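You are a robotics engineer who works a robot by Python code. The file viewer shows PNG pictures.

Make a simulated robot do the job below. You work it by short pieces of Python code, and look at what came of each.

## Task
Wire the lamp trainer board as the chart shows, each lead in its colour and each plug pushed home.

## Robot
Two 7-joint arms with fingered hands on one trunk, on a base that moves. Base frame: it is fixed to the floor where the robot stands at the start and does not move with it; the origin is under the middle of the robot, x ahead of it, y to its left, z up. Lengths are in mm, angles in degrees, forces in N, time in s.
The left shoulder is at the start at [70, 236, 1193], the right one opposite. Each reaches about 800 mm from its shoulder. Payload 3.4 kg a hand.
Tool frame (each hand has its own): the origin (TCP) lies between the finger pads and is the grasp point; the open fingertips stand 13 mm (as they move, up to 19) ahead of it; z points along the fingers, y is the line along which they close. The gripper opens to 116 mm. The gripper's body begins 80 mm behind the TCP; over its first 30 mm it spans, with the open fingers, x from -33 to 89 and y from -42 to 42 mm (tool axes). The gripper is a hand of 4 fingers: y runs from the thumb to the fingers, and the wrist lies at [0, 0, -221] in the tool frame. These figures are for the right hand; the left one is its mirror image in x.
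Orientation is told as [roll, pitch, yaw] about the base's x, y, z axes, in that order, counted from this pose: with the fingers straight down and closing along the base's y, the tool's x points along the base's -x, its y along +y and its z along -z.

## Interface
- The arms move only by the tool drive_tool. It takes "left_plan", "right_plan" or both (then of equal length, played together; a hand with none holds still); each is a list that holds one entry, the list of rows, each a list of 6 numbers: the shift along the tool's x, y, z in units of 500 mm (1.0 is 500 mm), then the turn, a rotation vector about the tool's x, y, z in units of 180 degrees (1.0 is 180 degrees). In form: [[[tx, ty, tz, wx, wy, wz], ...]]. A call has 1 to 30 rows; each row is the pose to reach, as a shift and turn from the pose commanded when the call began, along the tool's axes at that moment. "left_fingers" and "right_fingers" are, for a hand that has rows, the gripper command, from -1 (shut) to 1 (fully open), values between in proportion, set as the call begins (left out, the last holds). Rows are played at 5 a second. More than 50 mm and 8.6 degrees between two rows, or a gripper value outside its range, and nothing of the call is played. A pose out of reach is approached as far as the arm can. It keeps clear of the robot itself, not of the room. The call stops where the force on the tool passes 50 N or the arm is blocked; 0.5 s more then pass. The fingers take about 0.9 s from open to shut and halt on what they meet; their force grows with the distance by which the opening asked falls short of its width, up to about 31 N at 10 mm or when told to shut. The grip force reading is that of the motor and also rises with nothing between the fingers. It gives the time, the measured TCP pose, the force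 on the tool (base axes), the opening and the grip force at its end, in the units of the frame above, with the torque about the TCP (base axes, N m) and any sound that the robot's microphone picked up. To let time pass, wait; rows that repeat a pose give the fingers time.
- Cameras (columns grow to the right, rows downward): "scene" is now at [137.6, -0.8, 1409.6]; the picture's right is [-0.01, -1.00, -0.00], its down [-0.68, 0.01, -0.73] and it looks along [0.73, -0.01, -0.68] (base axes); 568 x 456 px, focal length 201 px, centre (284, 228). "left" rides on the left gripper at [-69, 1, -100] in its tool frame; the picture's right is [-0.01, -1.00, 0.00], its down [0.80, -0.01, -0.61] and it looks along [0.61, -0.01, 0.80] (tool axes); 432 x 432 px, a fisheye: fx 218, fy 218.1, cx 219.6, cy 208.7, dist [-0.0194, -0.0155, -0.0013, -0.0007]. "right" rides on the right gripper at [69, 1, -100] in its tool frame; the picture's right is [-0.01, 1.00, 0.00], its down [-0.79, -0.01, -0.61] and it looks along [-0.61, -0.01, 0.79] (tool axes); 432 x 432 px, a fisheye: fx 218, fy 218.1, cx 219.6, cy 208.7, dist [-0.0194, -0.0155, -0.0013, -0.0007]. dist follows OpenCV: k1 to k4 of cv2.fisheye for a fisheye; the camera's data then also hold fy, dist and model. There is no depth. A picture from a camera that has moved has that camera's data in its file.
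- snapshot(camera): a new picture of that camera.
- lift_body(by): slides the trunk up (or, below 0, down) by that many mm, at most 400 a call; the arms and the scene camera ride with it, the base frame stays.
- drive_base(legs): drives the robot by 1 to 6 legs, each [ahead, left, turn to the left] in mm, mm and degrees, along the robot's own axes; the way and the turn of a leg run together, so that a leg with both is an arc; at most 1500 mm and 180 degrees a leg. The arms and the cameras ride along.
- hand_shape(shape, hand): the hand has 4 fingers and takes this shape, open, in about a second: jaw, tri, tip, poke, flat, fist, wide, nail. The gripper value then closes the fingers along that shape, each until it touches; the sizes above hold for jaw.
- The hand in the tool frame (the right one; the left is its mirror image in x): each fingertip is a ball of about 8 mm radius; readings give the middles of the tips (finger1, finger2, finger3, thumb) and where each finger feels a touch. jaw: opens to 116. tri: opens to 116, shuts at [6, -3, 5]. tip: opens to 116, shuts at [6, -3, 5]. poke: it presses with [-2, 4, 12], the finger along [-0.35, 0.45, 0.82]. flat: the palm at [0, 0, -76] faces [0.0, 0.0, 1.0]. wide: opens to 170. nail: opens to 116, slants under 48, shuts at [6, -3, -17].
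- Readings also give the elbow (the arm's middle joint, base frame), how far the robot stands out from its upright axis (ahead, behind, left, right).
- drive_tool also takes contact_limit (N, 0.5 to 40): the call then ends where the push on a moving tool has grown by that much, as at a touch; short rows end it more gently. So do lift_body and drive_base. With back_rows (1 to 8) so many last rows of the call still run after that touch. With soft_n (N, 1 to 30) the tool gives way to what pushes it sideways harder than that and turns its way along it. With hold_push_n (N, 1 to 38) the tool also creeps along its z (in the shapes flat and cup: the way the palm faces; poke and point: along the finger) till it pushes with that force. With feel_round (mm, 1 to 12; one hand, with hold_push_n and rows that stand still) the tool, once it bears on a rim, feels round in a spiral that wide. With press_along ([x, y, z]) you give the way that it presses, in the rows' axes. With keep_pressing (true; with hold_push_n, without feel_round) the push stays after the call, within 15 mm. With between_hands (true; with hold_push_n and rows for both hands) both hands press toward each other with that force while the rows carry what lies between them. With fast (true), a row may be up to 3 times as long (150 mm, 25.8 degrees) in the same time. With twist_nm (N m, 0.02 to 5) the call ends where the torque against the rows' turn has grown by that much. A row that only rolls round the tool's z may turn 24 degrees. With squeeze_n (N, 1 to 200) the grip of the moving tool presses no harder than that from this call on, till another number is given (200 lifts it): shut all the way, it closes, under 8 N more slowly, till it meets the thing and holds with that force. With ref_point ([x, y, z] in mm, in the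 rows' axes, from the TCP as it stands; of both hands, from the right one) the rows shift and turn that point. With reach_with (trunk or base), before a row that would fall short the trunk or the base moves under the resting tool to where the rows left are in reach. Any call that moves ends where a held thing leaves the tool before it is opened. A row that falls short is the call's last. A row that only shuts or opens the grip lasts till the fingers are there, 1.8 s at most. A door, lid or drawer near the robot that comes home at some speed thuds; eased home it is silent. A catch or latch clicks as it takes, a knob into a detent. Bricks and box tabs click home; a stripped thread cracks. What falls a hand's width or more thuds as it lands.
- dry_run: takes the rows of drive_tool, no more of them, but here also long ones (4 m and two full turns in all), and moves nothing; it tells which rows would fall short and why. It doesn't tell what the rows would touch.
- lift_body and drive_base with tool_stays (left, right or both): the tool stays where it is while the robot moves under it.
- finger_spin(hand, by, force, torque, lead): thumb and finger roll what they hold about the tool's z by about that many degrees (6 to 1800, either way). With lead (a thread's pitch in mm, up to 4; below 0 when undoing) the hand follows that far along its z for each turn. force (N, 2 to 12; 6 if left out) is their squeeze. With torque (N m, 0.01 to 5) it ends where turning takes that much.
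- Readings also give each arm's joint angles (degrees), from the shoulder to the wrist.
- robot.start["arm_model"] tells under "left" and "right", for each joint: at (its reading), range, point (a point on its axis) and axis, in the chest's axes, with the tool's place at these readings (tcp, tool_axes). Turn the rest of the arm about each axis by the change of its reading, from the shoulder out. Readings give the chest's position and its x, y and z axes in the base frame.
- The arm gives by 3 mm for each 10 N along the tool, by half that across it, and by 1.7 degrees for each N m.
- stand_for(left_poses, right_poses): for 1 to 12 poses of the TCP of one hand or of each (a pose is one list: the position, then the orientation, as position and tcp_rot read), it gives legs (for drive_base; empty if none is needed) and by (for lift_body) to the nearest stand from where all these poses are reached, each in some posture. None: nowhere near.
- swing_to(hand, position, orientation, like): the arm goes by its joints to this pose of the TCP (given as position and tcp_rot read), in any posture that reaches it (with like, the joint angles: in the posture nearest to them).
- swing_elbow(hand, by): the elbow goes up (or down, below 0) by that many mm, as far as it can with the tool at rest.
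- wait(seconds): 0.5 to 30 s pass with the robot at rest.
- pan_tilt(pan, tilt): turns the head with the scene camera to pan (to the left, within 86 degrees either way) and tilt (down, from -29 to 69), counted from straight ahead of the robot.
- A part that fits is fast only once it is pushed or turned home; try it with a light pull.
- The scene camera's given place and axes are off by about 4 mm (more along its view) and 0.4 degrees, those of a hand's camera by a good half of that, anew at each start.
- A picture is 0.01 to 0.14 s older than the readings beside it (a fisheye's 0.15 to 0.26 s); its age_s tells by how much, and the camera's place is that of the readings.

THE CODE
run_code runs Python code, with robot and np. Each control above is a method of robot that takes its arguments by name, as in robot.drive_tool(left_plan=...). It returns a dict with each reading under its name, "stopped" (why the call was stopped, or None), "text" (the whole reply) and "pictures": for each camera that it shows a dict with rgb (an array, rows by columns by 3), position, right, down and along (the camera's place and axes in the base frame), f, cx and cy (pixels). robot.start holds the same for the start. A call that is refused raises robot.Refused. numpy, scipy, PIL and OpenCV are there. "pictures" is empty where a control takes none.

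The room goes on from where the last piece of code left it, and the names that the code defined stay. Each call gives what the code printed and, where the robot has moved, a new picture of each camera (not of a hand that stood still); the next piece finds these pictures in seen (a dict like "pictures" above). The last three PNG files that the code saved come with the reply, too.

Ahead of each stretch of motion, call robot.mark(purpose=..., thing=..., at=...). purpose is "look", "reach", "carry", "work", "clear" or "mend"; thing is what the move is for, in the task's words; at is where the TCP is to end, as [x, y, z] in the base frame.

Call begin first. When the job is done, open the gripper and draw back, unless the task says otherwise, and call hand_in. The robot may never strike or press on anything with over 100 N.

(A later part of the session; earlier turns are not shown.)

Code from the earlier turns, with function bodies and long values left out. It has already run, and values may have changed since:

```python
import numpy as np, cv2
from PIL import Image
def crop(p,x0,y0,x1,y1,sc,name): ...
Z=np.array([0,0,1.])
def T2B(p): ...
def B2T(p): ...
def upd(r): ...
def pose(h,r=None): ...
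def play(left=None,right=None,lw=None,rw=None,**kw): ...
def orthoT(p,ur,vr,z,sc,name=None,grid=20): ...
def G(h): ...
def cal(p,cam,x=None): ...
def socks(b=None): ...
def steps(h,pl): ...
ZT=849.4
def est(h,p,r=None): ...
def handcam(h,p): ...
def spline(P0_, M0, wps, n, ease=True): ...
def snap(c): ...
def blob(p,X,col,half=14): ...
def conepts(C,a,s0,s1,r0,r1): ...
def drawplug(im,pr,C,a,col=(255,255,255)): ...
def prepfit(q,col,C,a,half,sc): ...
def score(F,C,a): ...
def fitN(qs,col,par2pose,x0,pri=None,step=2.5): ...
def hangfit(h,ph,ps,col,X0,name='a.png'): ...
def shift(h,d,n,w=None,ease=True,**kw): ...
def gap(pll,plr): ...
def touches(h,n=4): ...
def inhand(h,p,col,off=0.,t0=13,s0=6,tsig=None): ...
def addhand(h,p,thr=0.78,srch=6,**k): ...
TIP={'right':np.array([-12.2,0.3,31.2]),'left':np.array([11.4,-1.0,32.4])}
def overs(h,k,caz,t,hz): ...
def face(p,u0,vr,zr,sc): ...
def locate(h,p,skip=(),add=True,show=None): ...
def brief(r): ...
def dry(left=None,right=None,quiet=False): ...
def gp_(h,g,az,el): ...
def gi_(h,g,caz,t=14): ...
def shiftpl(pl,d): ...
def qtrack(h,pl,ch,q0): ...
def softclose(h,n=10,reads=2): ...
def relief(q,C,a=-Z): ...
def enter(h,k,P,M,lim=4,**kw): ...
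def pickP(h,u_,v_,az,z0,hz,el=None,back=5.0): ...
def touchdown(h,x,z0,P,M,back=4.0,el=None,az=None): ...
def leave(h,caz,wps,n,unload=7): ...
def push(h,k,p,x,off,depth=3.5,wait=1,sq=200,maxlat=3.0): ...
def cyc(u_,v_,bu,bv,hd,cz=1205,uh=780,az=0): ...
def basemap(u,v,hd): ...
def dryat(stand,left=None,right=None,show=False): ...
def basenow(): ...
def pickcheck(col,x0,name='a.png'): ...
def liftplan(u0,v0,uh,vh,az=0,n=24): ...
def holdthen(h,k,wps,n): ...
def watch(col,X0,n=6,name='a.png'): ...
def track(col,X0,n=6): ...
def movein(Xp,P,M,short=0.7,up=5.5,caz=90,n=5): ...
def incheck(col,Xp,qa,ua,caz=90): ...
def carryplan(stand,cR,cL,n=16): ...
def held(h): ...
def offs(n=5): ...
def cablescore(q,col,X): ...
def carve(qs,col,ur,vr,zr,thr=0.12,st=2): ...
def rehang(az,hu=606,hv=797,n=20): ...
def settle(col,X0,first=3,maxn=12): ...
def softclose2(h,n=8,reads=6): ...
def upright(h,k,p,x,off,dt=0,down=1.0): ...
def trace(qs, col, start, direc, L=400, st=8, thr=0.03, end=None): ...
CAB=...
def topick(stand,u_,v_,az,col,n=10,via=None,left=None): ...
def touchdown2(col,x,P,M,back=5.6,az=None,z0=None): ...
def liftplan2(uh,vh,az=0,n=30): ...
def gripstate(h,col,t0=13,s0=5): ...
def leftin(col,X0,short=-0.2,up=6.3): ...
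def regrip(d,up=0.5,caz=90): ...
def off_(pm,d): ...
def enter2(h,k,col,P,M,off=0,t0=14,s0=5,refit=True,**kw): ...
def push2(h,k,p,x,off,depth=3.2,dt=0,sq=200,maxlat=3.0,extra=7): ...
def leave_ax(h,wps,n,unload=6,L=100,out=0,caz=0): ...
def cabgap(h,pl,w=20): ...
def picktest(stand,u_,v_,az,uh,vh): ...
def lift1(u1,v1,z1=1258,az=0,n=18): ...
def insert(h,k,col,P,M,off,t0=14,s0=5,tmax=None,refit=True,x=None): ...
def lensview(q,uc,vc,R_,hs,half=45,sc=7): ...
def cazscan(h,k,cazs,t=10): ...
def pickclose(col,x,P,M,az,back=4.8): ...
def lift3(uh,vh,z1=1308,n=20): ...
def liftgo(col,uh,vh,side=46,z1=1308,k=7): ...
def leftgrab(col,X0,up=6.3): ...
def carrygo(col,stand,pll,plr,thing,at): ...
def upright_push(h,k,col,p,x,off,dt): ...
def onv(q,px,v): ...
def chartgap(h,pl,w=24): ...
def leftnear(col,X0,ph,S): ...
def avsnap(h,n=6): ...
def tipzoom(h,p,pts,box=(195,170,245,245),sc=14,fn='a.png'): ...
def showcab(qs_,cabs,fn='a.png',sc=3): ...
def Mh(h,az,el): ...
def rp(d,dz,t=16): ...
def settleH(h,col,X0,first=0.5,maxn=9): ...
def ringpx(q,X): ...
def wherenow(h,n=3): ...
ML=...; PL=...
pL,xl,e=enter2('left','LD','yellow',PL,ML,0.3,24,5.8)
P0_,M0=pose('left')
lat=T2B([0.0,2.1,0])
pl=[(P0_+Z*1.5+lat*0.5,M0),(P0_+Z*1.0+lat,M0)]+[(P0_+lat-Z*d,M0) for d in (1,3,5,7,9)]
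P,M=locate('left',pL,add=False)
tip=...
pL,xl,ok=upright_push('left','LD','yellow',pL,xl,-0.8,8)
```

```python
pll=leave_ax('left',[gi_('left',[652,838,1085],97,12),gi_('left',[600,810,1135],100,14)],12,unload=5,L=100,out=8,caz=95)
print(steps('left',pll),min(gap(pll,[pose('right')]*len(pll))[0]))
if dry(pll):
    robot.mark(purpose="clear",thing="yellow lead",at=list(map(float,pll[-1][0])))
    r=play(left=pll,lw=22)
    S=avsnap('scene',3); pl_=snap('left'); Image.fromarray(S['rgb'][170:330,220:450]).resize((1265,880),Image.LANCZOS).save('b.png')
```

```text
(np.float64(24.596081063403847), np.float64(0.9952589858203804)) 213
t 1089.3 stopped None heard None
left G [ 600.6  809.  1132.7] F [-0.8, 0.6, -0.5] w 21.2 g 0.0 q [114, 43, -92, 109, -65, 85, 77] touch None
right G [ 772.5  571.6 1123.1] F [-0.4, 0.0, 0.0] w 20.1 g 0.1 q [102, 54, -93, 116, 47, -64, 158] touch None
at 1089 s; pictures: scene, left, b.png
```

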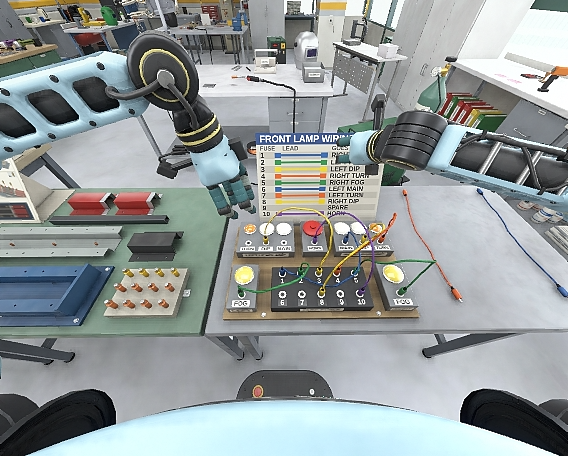

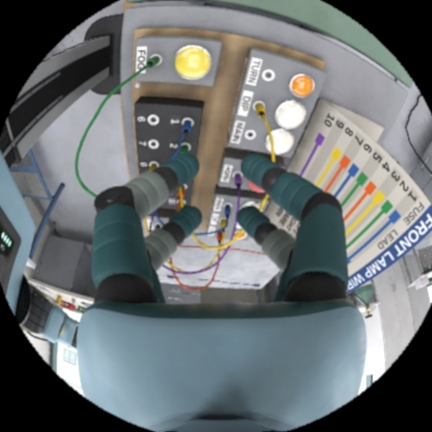

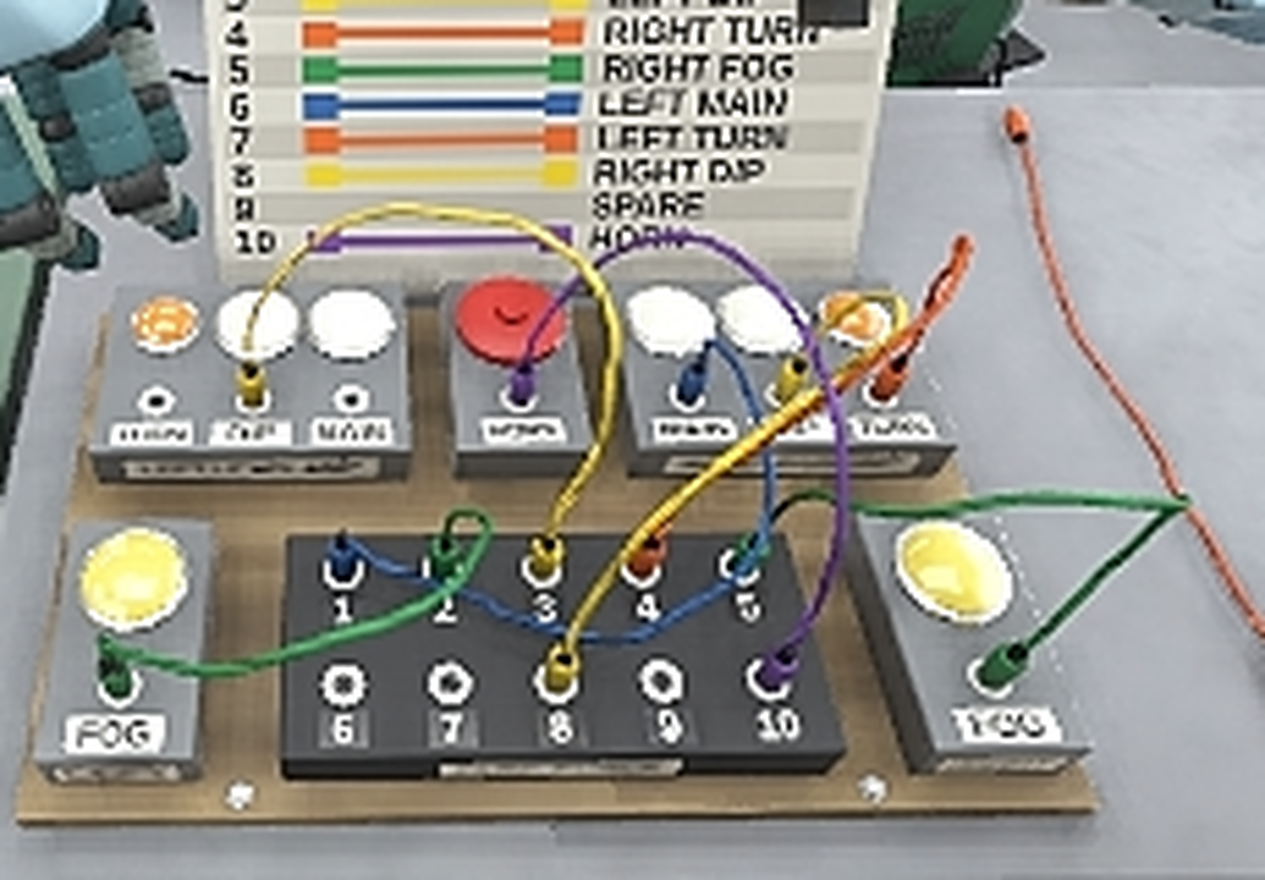

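```python
ql,P,M=handcam('left',pl_); qs=cal(S,'scene')
c1=trace([ql,qs],'yellow',[666,798,934],[0,0,1],L=376); print(np.round(c1[::4]).astype(int).tolist(), c1[-1])
c2=trace([ql,qs],'yellow',[560,648,934],[0,0,1],L=376); print(np.round(c2[::4]).astype(int).tolist(), c2[-1])
cg=trace([ql,qs],'green',[502,853,934],[0,0,1],L=376); print(np.round(cg[::4]).astype(int).tolist(), cg[-1])
showcab([ql,qs],{'purple10':c1,'b':c2,'g':cg})
```

```text
[[666, 798, 934], [666, 796, 966], [672, 782, 993], [675, 764, 1020], [672, 741, 1040], [660, 716, 1055], [644, 691, 1068], [628, 664, 1073], [609, 643, 1062], [590, 633, 1038], [573, 632, 1012], [563, 643, 985]] [563.6 647.6 961.3]
[[560, 648, 934], [564, 644, 965], [563, 644, 997], [553, 639, 1027], [553, 646, 1058], [559, 648, 1089], [576, 660, 1111], [596, 683, 1113], [607, 712, 1104], [625, 736, 1108], [624, 766, 1116], [617, 792, 1133]] [ 613.   812.4 1145.3]
[[502, 853, 934], [494, 847, 964], [479, 836, 990], [469, 825, 1017], [455, 802, 1034], [448, 779, 1056], [455, 751, 1068], [465, 722, 1058], [486, 706, 1042], [505, 706, 1017], [519, 703, 989], [531, 701, 959]] [539.8 697.5 937. ]
at 1089 s; pictures: a.png
```

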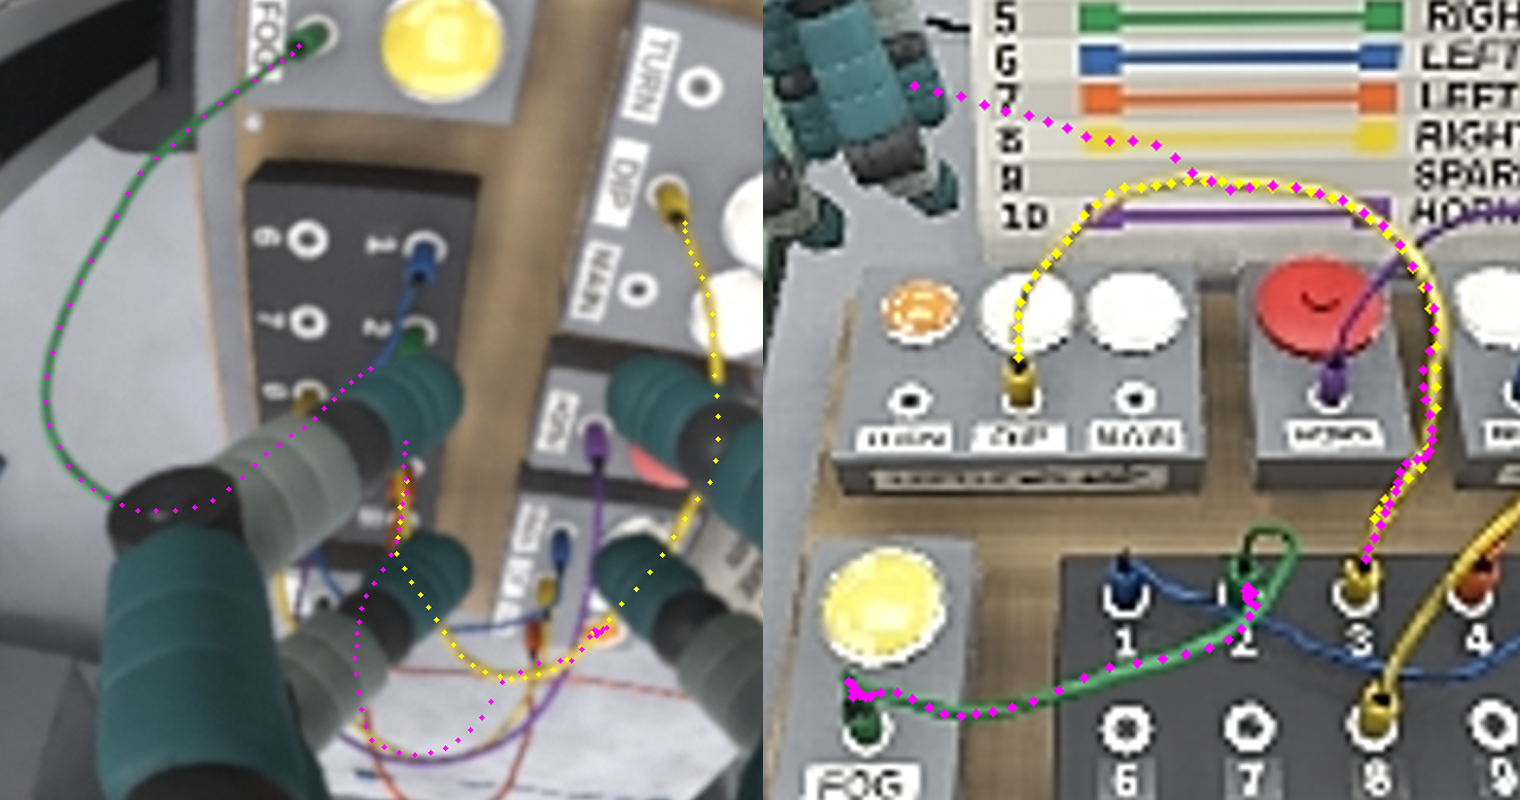

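```python
CAB['yellow3']=np.vstack([c1,[560,648,934]])
orthoT(qs,(450,1020),(-150,420),ZT+6,1.6,'a.png',grid=50)
for st in[(255,380,-8),(255,400,-5)]:
    print(st,picktest(st,948,258,4,770,170))
```

```text
(255, 380, -8) True
(255, 400, -5) True
at 1089 s; pictures: scene, a.png
```

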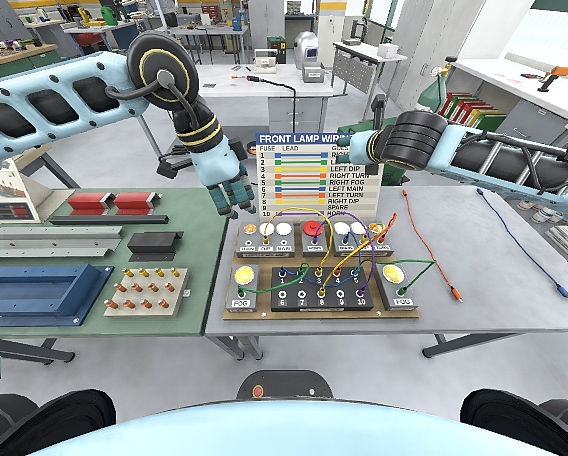

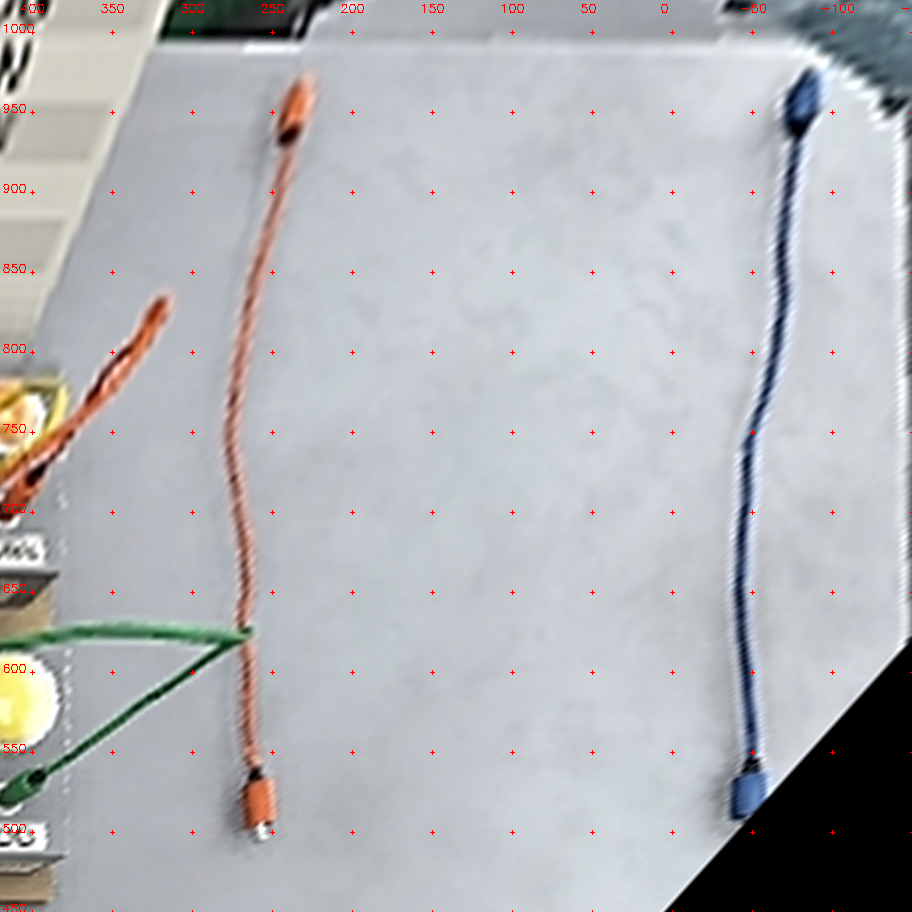

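```python
for st in[(262,400,-10),(262,440,-10),(260,460,-6)]:
    print(st,picktest(st,952,236,-14,770,190))
```

```text
(262, 400, -10) True
(262, 440, -10) True
left hand would fall short: row 5 (row 5: joint 2 at its end (1 is at the shoulder); short by 5.0 mm and 0.0 degrees; no clear posture reaches the last pose from here; it does with the base 100.0 mm ahead and 0.0 to the left; it does with the tool turned by [-3.0, -14.0, 4.0] degrees about the base axes; with reach_with the robot looks for a place from which the rows are in reach)
(260, 460, -6) False
at 1089 s; pictures: scene
```

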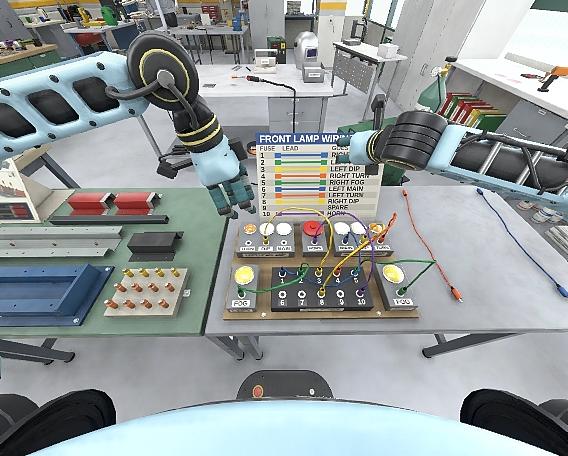

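```python
res=topick((262,410,-10),952,236,-13,'orange',n=13,via=pickP('right',938,232,-12,ZT,85,14))
if res: x,P,M=res
```

```text
t 1092.0 stopped None heard None
left G [ 694.   406.6 1131.8] F [0.4, -0.3, -0.1] w 21.2 g 0.0 q [114, 43, -92, 109, -65, 85, 77] touch None
right G [ 824.8  142.  1121.9] F [-0.2, 0.5, -0.1] w 20.1 g 0.1 q [102, 54, -93, 116, 47, -64, 158] touch None
[263.8 412.1  -9.8]
(np.float64(24.23184837753499), np.float64(2.1387977904226187)) [253, 239, 223, 206, 188, 168, 148, 127, 107, 87, 68, 49, 31] [196, 177, 159, 141, 122, 108, 100, 98, 103, 115, 128, 142, 156]
t 1095.9 stopped None heard None
left G [ 694.1  408.6 1132.3] F [-0.8, 0.2, 0.5] w 21.2 g 0.1 q [114, 43, -92, 109, -65, 85, 77] touch None
right G [946.2 236.  890. ] F [0.6, -0.1, -0.6] w 25.1 g 0.1 q [39, 6, -54, 65, -42, -47, 173] touch None
[949.1 237.1 -10.4] [945.6 236.6 890.1]
at 1096 s; pictures: scene, right, left, a.png
```

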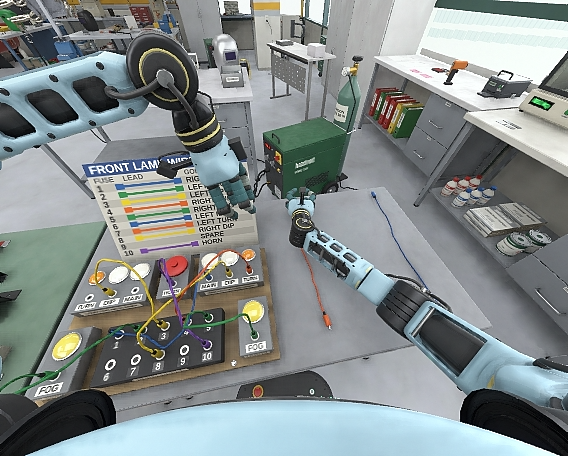

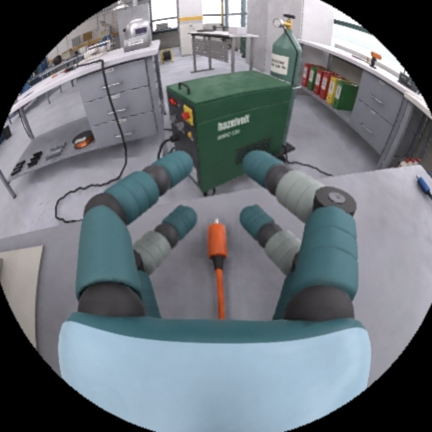

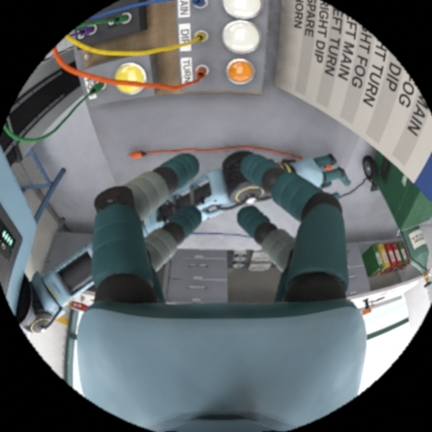

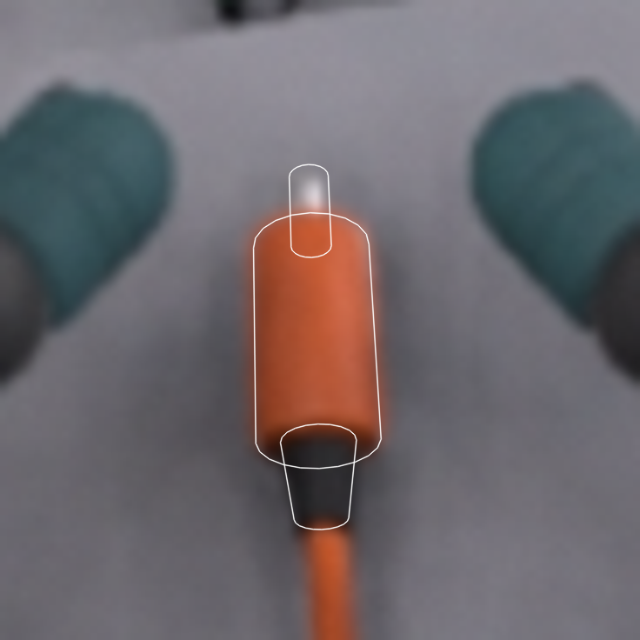

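```python
def pickclose(col,x,P,M,az,back=4.8):
    xx=touchdown2(col,x,P,M,back=back,az=az)
    if 4.5<xx[1]<8.7 and abs(xx[0])<3:
        off=softclose2('right',10,5)
        p=snap('right'); xr,tipr,a,im=inhand('right',p,col,off or 0,13,5,3); print(xr,tipr); Image.fromarray(im).save('b.png'); return off
ok=dry(None,[pickP('right',x[0],x[1],-10,ZT,6,13),pickP('right',x[0],x[1],-10,ZT,-4,13)]); print(ok)
if ok: offR=pickclose('orange',x,P,M,-10,back=5.2)
```

```text
True
t 1097.1 stopped None heard None
left G [ 694.1  408.7 1132.3] F [1.0, 0.1, 0.2] w 21.2 g 0.1 q [114, 43, -92, 109, -65, 85, 77] touch None
right G [944.  238.3 862.5] F [-0.7, 0.5, 0.0] w 25.1 g 0.0 q [34, 3, -47, 61, -50, -38, 172] touch None
at 6 mm: plug [948.6 237.3  -9.5] corr [-1.  -0.4  0. ] height 5.9
t 1098.9 stopped stopped in row 7 (right hand): the force on the tool changed by as much as was asked; the commanded pose now lies on the row's line, as far along as the tool got heard None
left G [ 694.2  408.7 1132.2] F [0.5, -0.3, -0.2] w 21.2 g 0.1 q [114, 43, -92, 109, -65, 85, 77] touch None
right G [944.1 239.5 856.4] F [0.6, 0.5, 2.1] w 25.3 g 0.1 q [32, 0, -42, 59, -55, -35, 171] touch [None, [-25.0, 20.6, 6.2], [-24.7, -21.6, 6.2], None]
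in hand [ 1.6  7.5 15.  -0.4]
grip 9.6 per read [0.2, -0.2, -1.0, 1.2, 0.0, 0.2] off 0.05 tips x 18.5
[ 0.5  6.6 15.  -0.1] [-11.4   0.4  32.1]
at 1103 s; pictures: scene, right, a.png, b.png
```

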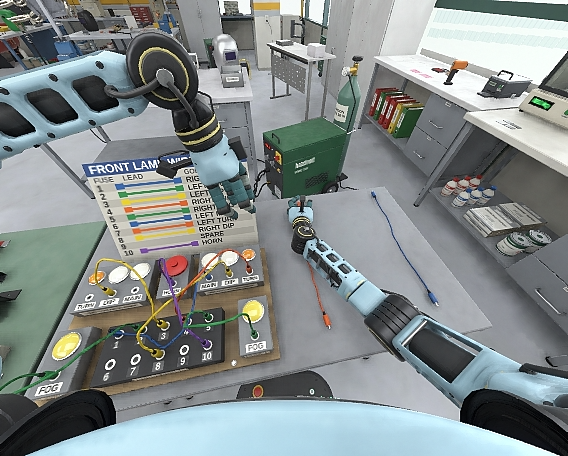

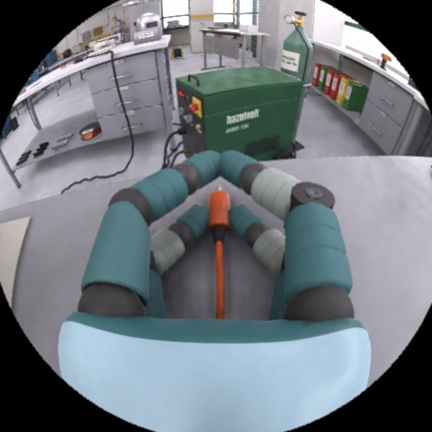

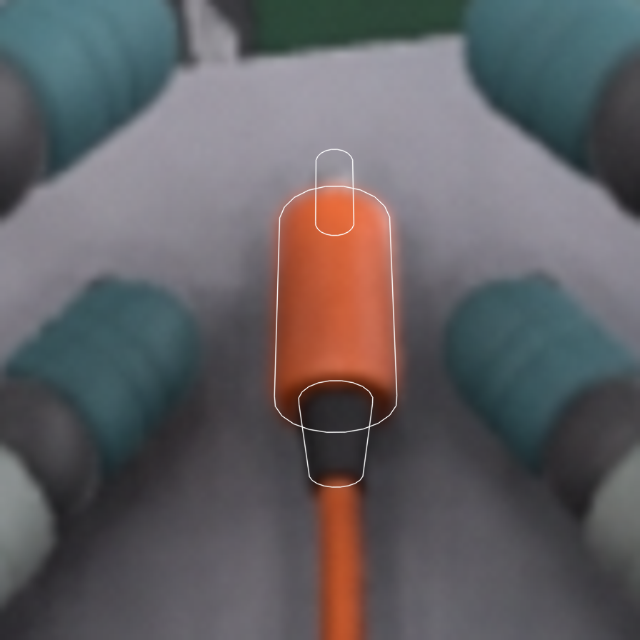

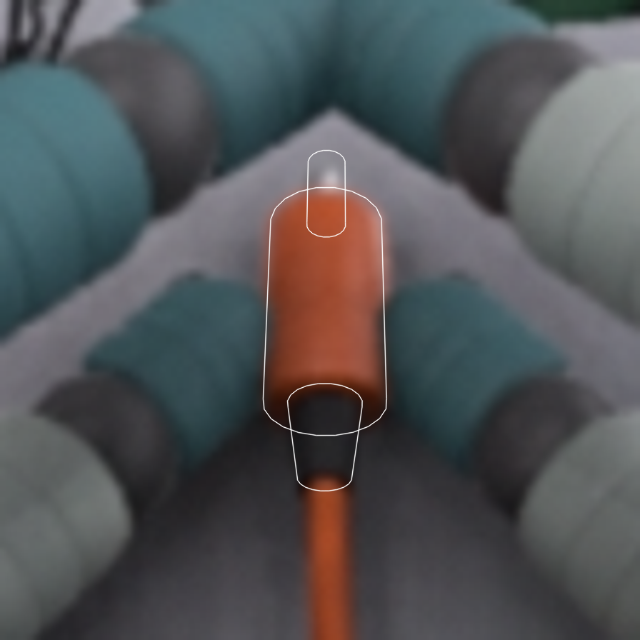

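```python
uh,vh=770,180; z1=1308
pll=holdthen('left',7,[gi_('left',[uh-62,vh+46+75,z1-300],94),gi_('left',[uh-59,vh+46-4,z1-400],90)],20)
cg_={k:min(v) for k,v in cabgap('left',pll,30).items() if min(v)<60}; print(cg_, min(chartgap('left',pll)))
if all(v>8 for v in cg_.values()): X0=liftgo('orange',uh,vh)
```

```text
{} (127, 152)
(np.float64(33.88115593832046), np.float64(1.1006928053359386)) (np.float64(25.284088800795438), np.float64(0.769044244952676)) [180, 170, 159, 146, 134, 125, 122, 110, 105, 106, 108, 112, 110, 103, 94, 90, 96, 109, 125, 141]
t 1108.3 stopped None heard None
left G [711.4 221.5 907.7] F [-0.9, 0.4, 0.8] w 28.0 g 0.0 q [90, 5, -105, 78, -85, 61, 82] touch None
right G [ 770.7  177.2 1307.2] F [-1.0, -0.3, -0.2] w 0.0 g 9.9 q [49, 21, -19, 134, 12, -85, 117] touch [None, [-17.8, 7.4, 5.5], [-18.7, -6.5, 5.0], None]
None None None None None None right 1130.2 [ 0.5  7.1 17.  -1.2] [None, [-18.3, 7.8, 4.7], [-19.0, -5.6, 5.0], None]
right 1150.2 [ 0.5  7.1 17.  -1.2] [None, [-17.3, 7.5, 5.0], [-18.7, -5.5, 4.1], None]
at 1150 s; pictures: scene, right, left, t.png
```

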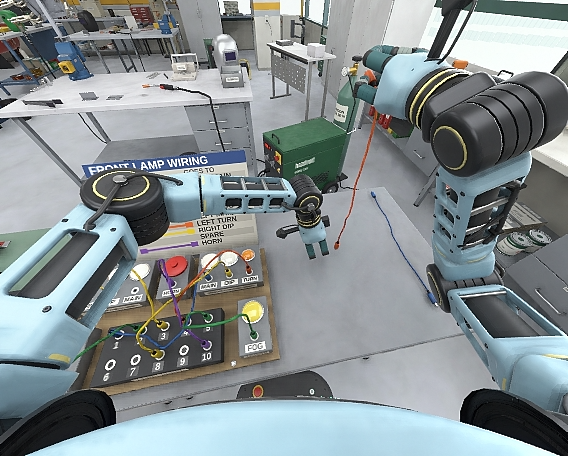

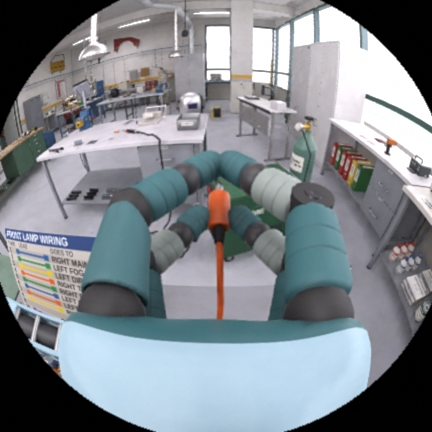

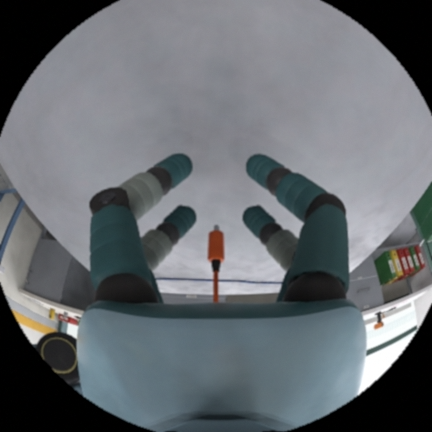

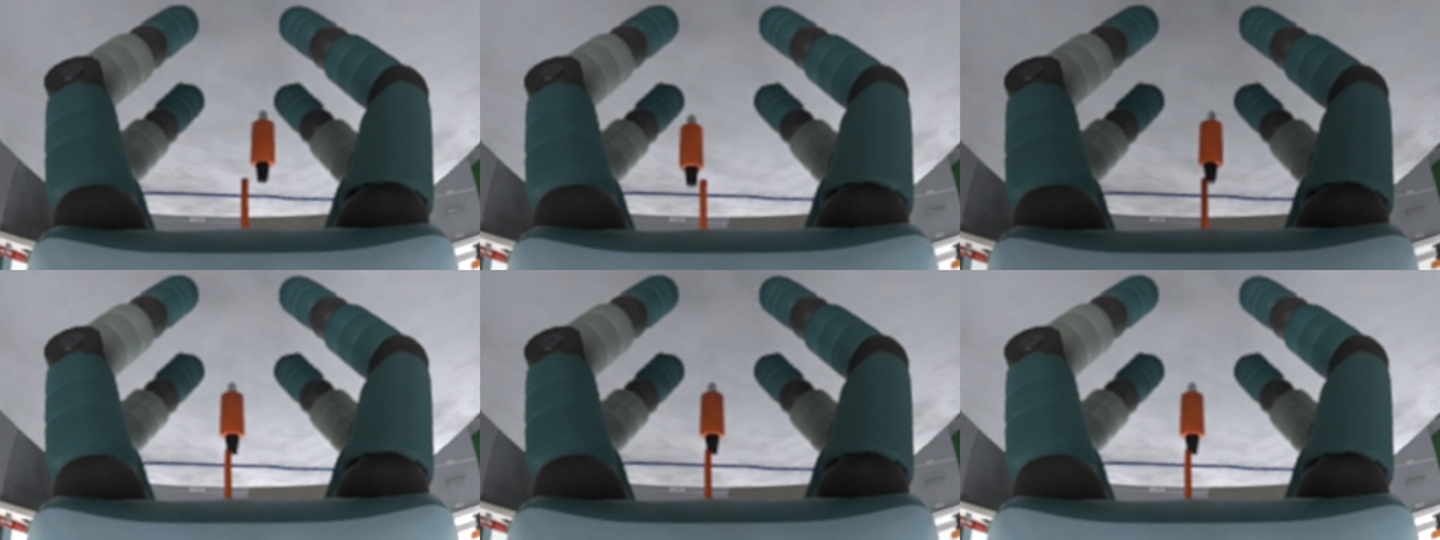

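```python
def leftgrab(col,X0,up=7.0,short=-0.2):
    Xb,X,P,M,qa,ua=leftin(col,X0)
    if np.linalg.norm(Xb-X)>3.5: print('estimates differ'); return None
    XP=Xb*[1,1,0]+Z*(0.6*Xb[2]+0.4*X[2])
    r=movein(XP,P,M,short=short,up=up,n=4); upd(robot.wait(seconds=0.5))
    ph=snap('left'); q,P,M=handcam('left',ph); g=P+M@G('left'); ub=relief(q,g-Z*5.5); print('sleeve px',ub,'plug-grip',B2T(XP-g))
    if not(226<ub[1]<235 and abs(ub[0]-219.5)<9): print('look first'); return None
    off=softclose2('left',8,7)
    p=snap('left'); xl,tipl,a,im=inhand('left',p,col,off or 0,14,5,3); print(xl,tipl); TIP['left']=tipl; Image.fromarray(im).save('a.png'); return off
offL=leftgrab('orange',X0)
```

```text
[216.3, 246.6] [216.3, 246.6] [216.3, 246.6] 
blob [709.5 173.7 902.6] [0.3, 0.3] fit [709.7 173.  903.8] grip now [712.1 221.4 907.9]
t 1152.9 stopped None heard None
left G [708.3 175.  911.2] F [0.0, 1.1, -0.1] w 28.0 g 0.1 q [88, -5, -103, 66, -84, 63, 80] touch None
right G [ 770.5  176.8 1307.2] F [0.0, -0.1, 0.8] w 0.0 g 10.7 q [49, 21, -19, 134, 12, -85, 117] touch [None, [-17.6, 7.2, 5.8], [-18.9, -6.4, 5.3], None]
sleeve px [220.2 228.3] plug-grip [ 0.9 -0.  -8.1]
grip 7.9 per read [1.2, 0.9, 0.2, 1.3, 0.3, 1.3, 1.3, 0.9] off 0.92 tips x 19.08
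[ 0.1  7.9 13.1 -1.1] [11.2 -0.5 33.4]
at 1159 s; pictures: scene, right, left, b.png, a.png
```

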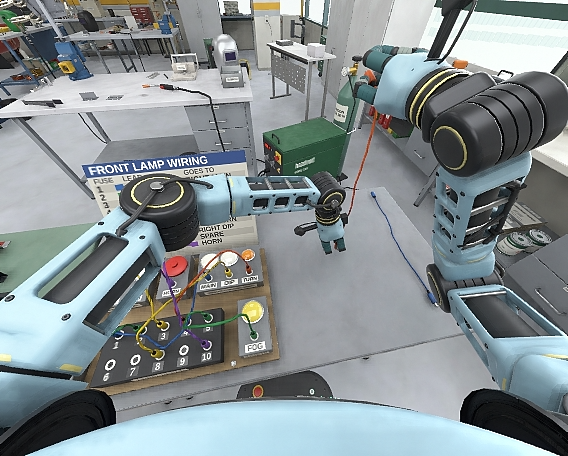

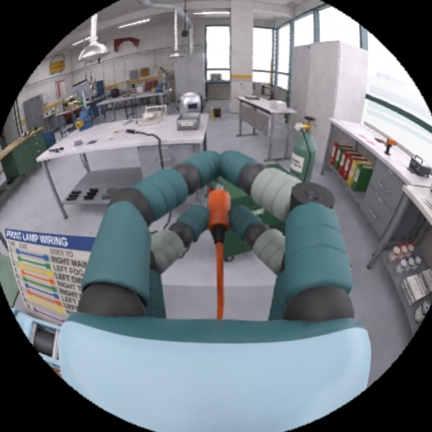

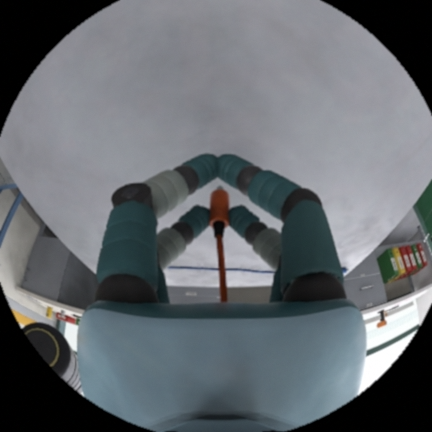

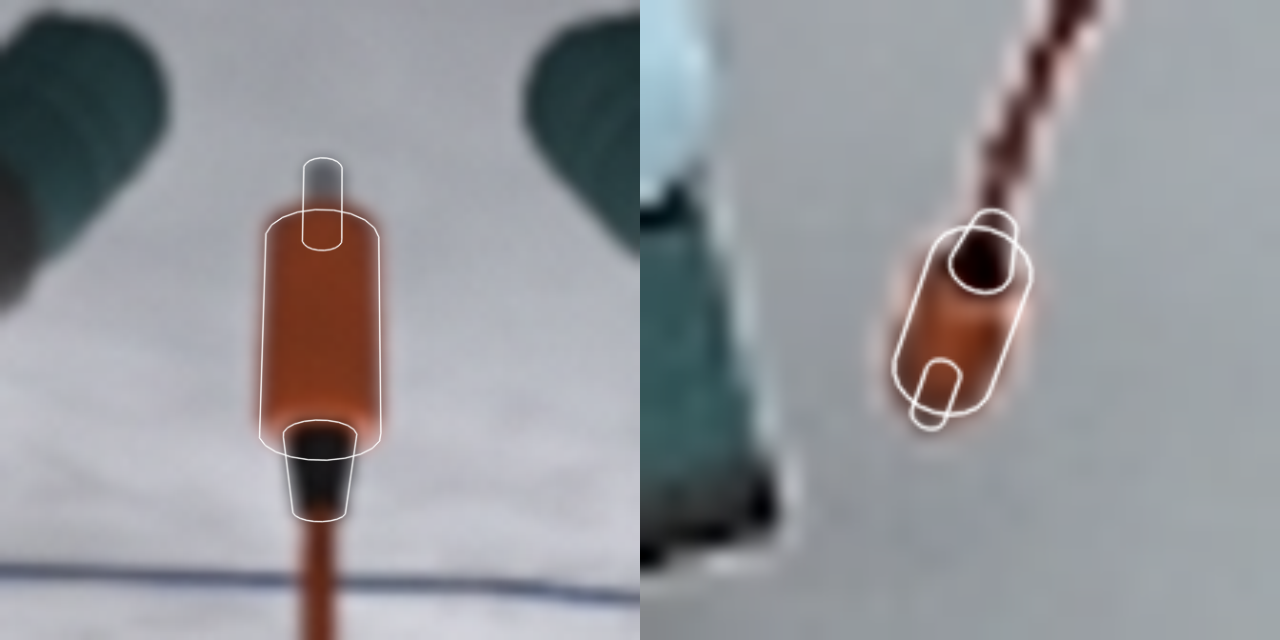

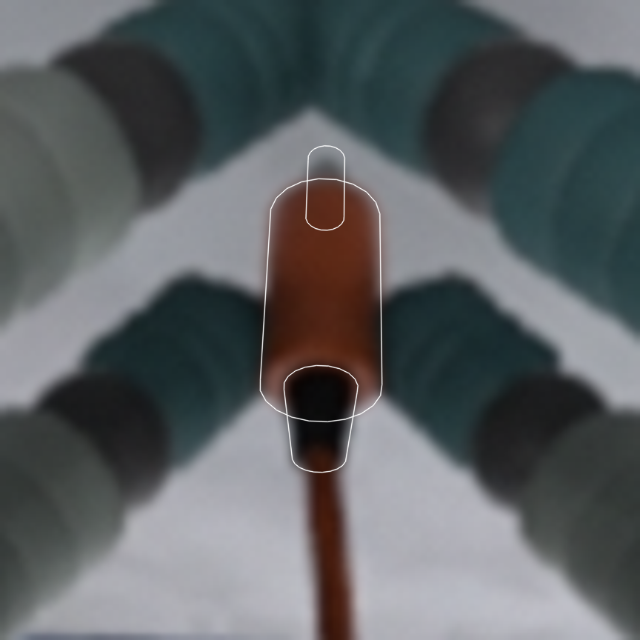

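```python
TIP['right']=np.array([-10.5,0.3,32.])
for stand in[(150,790,15),(160,770,18)]:
    f,finv=basemap(*stand)
    cR=gi_('right',[600,640,1140],12,12); cL=gi_('left',[520,750,1140],90,14)
    pll,plr=carryplan(stand,cR,cL,18)
    print(stand,steps('left',pll),steps('right',plr)); print(gap(pll,plr))
    hR=gi_('right',[580,648,1112],12,12); oL=gi_('left',[470,900,1130],100,14)
    seqR=[f(*hR)]*3+[f(*hR),f(*gi_('right',[620,790,1115],50,12))]+[f(*overs('right','LT',70,12,hz)) for hz in(100,18,-10)]
    seqL=[f(*off_(overs('left','7',90,16,hz),T2B([10,d,0]))) for hz,d in((100,30),(18,0),(-10,0))]+[f(*oL)]*5
    print(gap(seqL,seqR)); print(dry(pll+seqL,plr+seqR))
print({k:min(v) for k,v in cabgap('left',pll,10).items()},min(chartgap('left',pll)))
for a,b in list(zip(pll,plr))[1::2]: print(B2T(a[0]+a[1]@G('left')),B2T(b[0]+b[1]@G('right')))
```

```text
(150, 790, 15) (np.float64(19.15224385293368), np.float64(1.5882842110965345)) (np.float64(20.405475951376342), np.float64(6.543561172275039))
([114, 103, 92, 82, 75, 71, 69, 70, 73, 80, 88, 90, 84, 80, 79, 75, 75, 76], [385, 367, 348, 328, 307, 285, 263, 242, 222, 203, 185, 170, 158, 148, 142, 138, 136, 136])
([70, 57, 60, 222, 116, 129, 124, 128], [134, 185, 210, 276, 187, 225, 272, 291])
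True
(160, 770, 18) (np.float64(19.235801144009017), np.float64(1.7796408340033167)) (np.float64(20.63215672003182), np.float64(6.562881788898611))
([114, 103, 93, 83, 76, 72, 71, 72, 75, 82, 89, 91, 85, 80, 79, 76, 75, 76], [385, 367, 348, 328, 307, 285, 264, 243, 222, 203, 186, 171, 159, 149, 142, 138, 136, 136])
([70, 57, 60, 222, 116, 129, 124, 128], [134, 185, 210, 276, 187, 225, 272, 291])
True
{'green2': 363, 'blue1': 219, 'green5': 157, 'orange4': 121, 'yellow8': 160, 'purple10': 226, 'yellow3': 292} (162, 179)
[690.9 181.5 917.8] [ 774.8  164.7 1275.1]
[670.6 189.2 928.9] [ 772.6  151.3 1238.3]
[649.  197.5 945.8] [ 761.7  137.9 1201.1]
[628.  205.5 969. ] [ 741.4  125.6 1168.1]
[609.2 212.6 998.2] [ 713.3  115.1 1143.1]
[ 594.1  218.4 1032.2] [ 680.5  106.6 1128.5]
[ 583.2  222.5 1069.1] [ 647.2  100.1 1124.7]
[ 576.4  225.1 1106.1] [ 616.9   95.2 1129.7]
[ 573.   226.4 1140. ] [ 592.5   91.8 1140. ]
at 1159 s; pictures: scene
```

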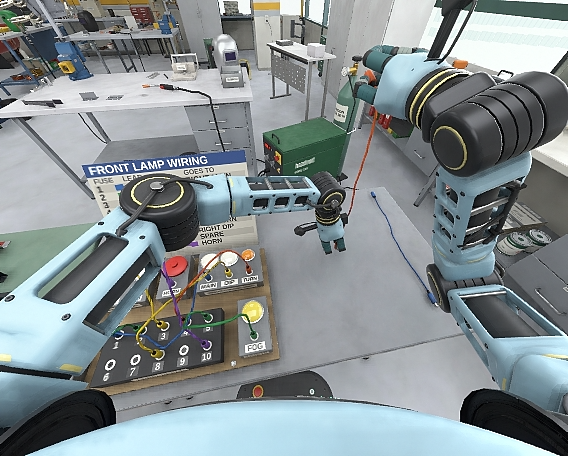

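```python
stand=(160,770,18); f,finv=basemap(*stand)
cR=gi_('right',[600,640,1148],12,12); cL=gi_('left',[520,750,1148],90,14)
pll,plr=carryplan(stand,cR,cL,18)
if dry(pll,plr):
    res=carrygo('orange',stand,pll,plr,"orange lead to fuse 7 and LEFT TURN",list(map(float,cL[0])))
    if res: o,L_,R_=res
    S=avsnap('scene',3); Image.fromarray(S['rgb'][130:370,190:450]).resize((1170,1080),Image.LANCZOS).save('a.png')
```

```text
t 1163.5 stopped None heard None
left G [ 572.4  223.5 1146.8] F [-0.1, 0.2, -0.4] w 1.3 g 7.8 q [110, 6, -82, 92, -65, 86, 71] touch [None, [18.9, 6.9, 4.0], [17.8, -8.0, 4.3], None]
right G [ 593.3   95.4 1148.2] F [0.2, 0.7, -0.4] w 0.0 g 10.3 q [109, 58, -84, 103, 115, -115, 148] touch [None, [-18.1, 6.6, 4.7], [-19.5, -6.4, 5.1], None]
t 1166.6 stopped None heard None
left G [ 524.1  737.5 1147.5] F [-0.1, 0.1, -0.1] w 1.3 g 8.0 q [110, 6, -82, 92, -65, 86, 71] touch [None, [18.6, 6.0, 3.9], [18.4, -6.5, 5.4], None]
right G [ 599.   632.3 1146.9] F [-0.9, -0.6, -1.3] w 0.0 g 10.1 q [109, 58, -84, 103, 116, -115, 148] touch [None, [-18.0, 6.5, 4.6], [-19.1, -6.1, 5.6], None]
[160.  765.7  17.2]
left mean [18.46, 6.9, 4.45] off 1.1
right mean [18.45, 6.56, 5.18] off 1.2
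left x [ 0.2  8.1 13.8 -0.6] tip [10.6 -0.1 33.5]
rings ['6', '7', 'LM', 'LT'] corr [-0.1  0.1  0.2] [-0.01, 0.01, 0.04] rms px 0.09
right x [ 0.5  5.8 17.2  0.3] tip [-9.5  0.6 30.7]
rings ['6', '9', 'LM', 'LT'] corr [ 0.3 -1.   0.4] [-0.06, -0.0, 0.03] rms px 0.1
at 1169 s; pictures: scene, right, left, t.png, b.png, a.png
```

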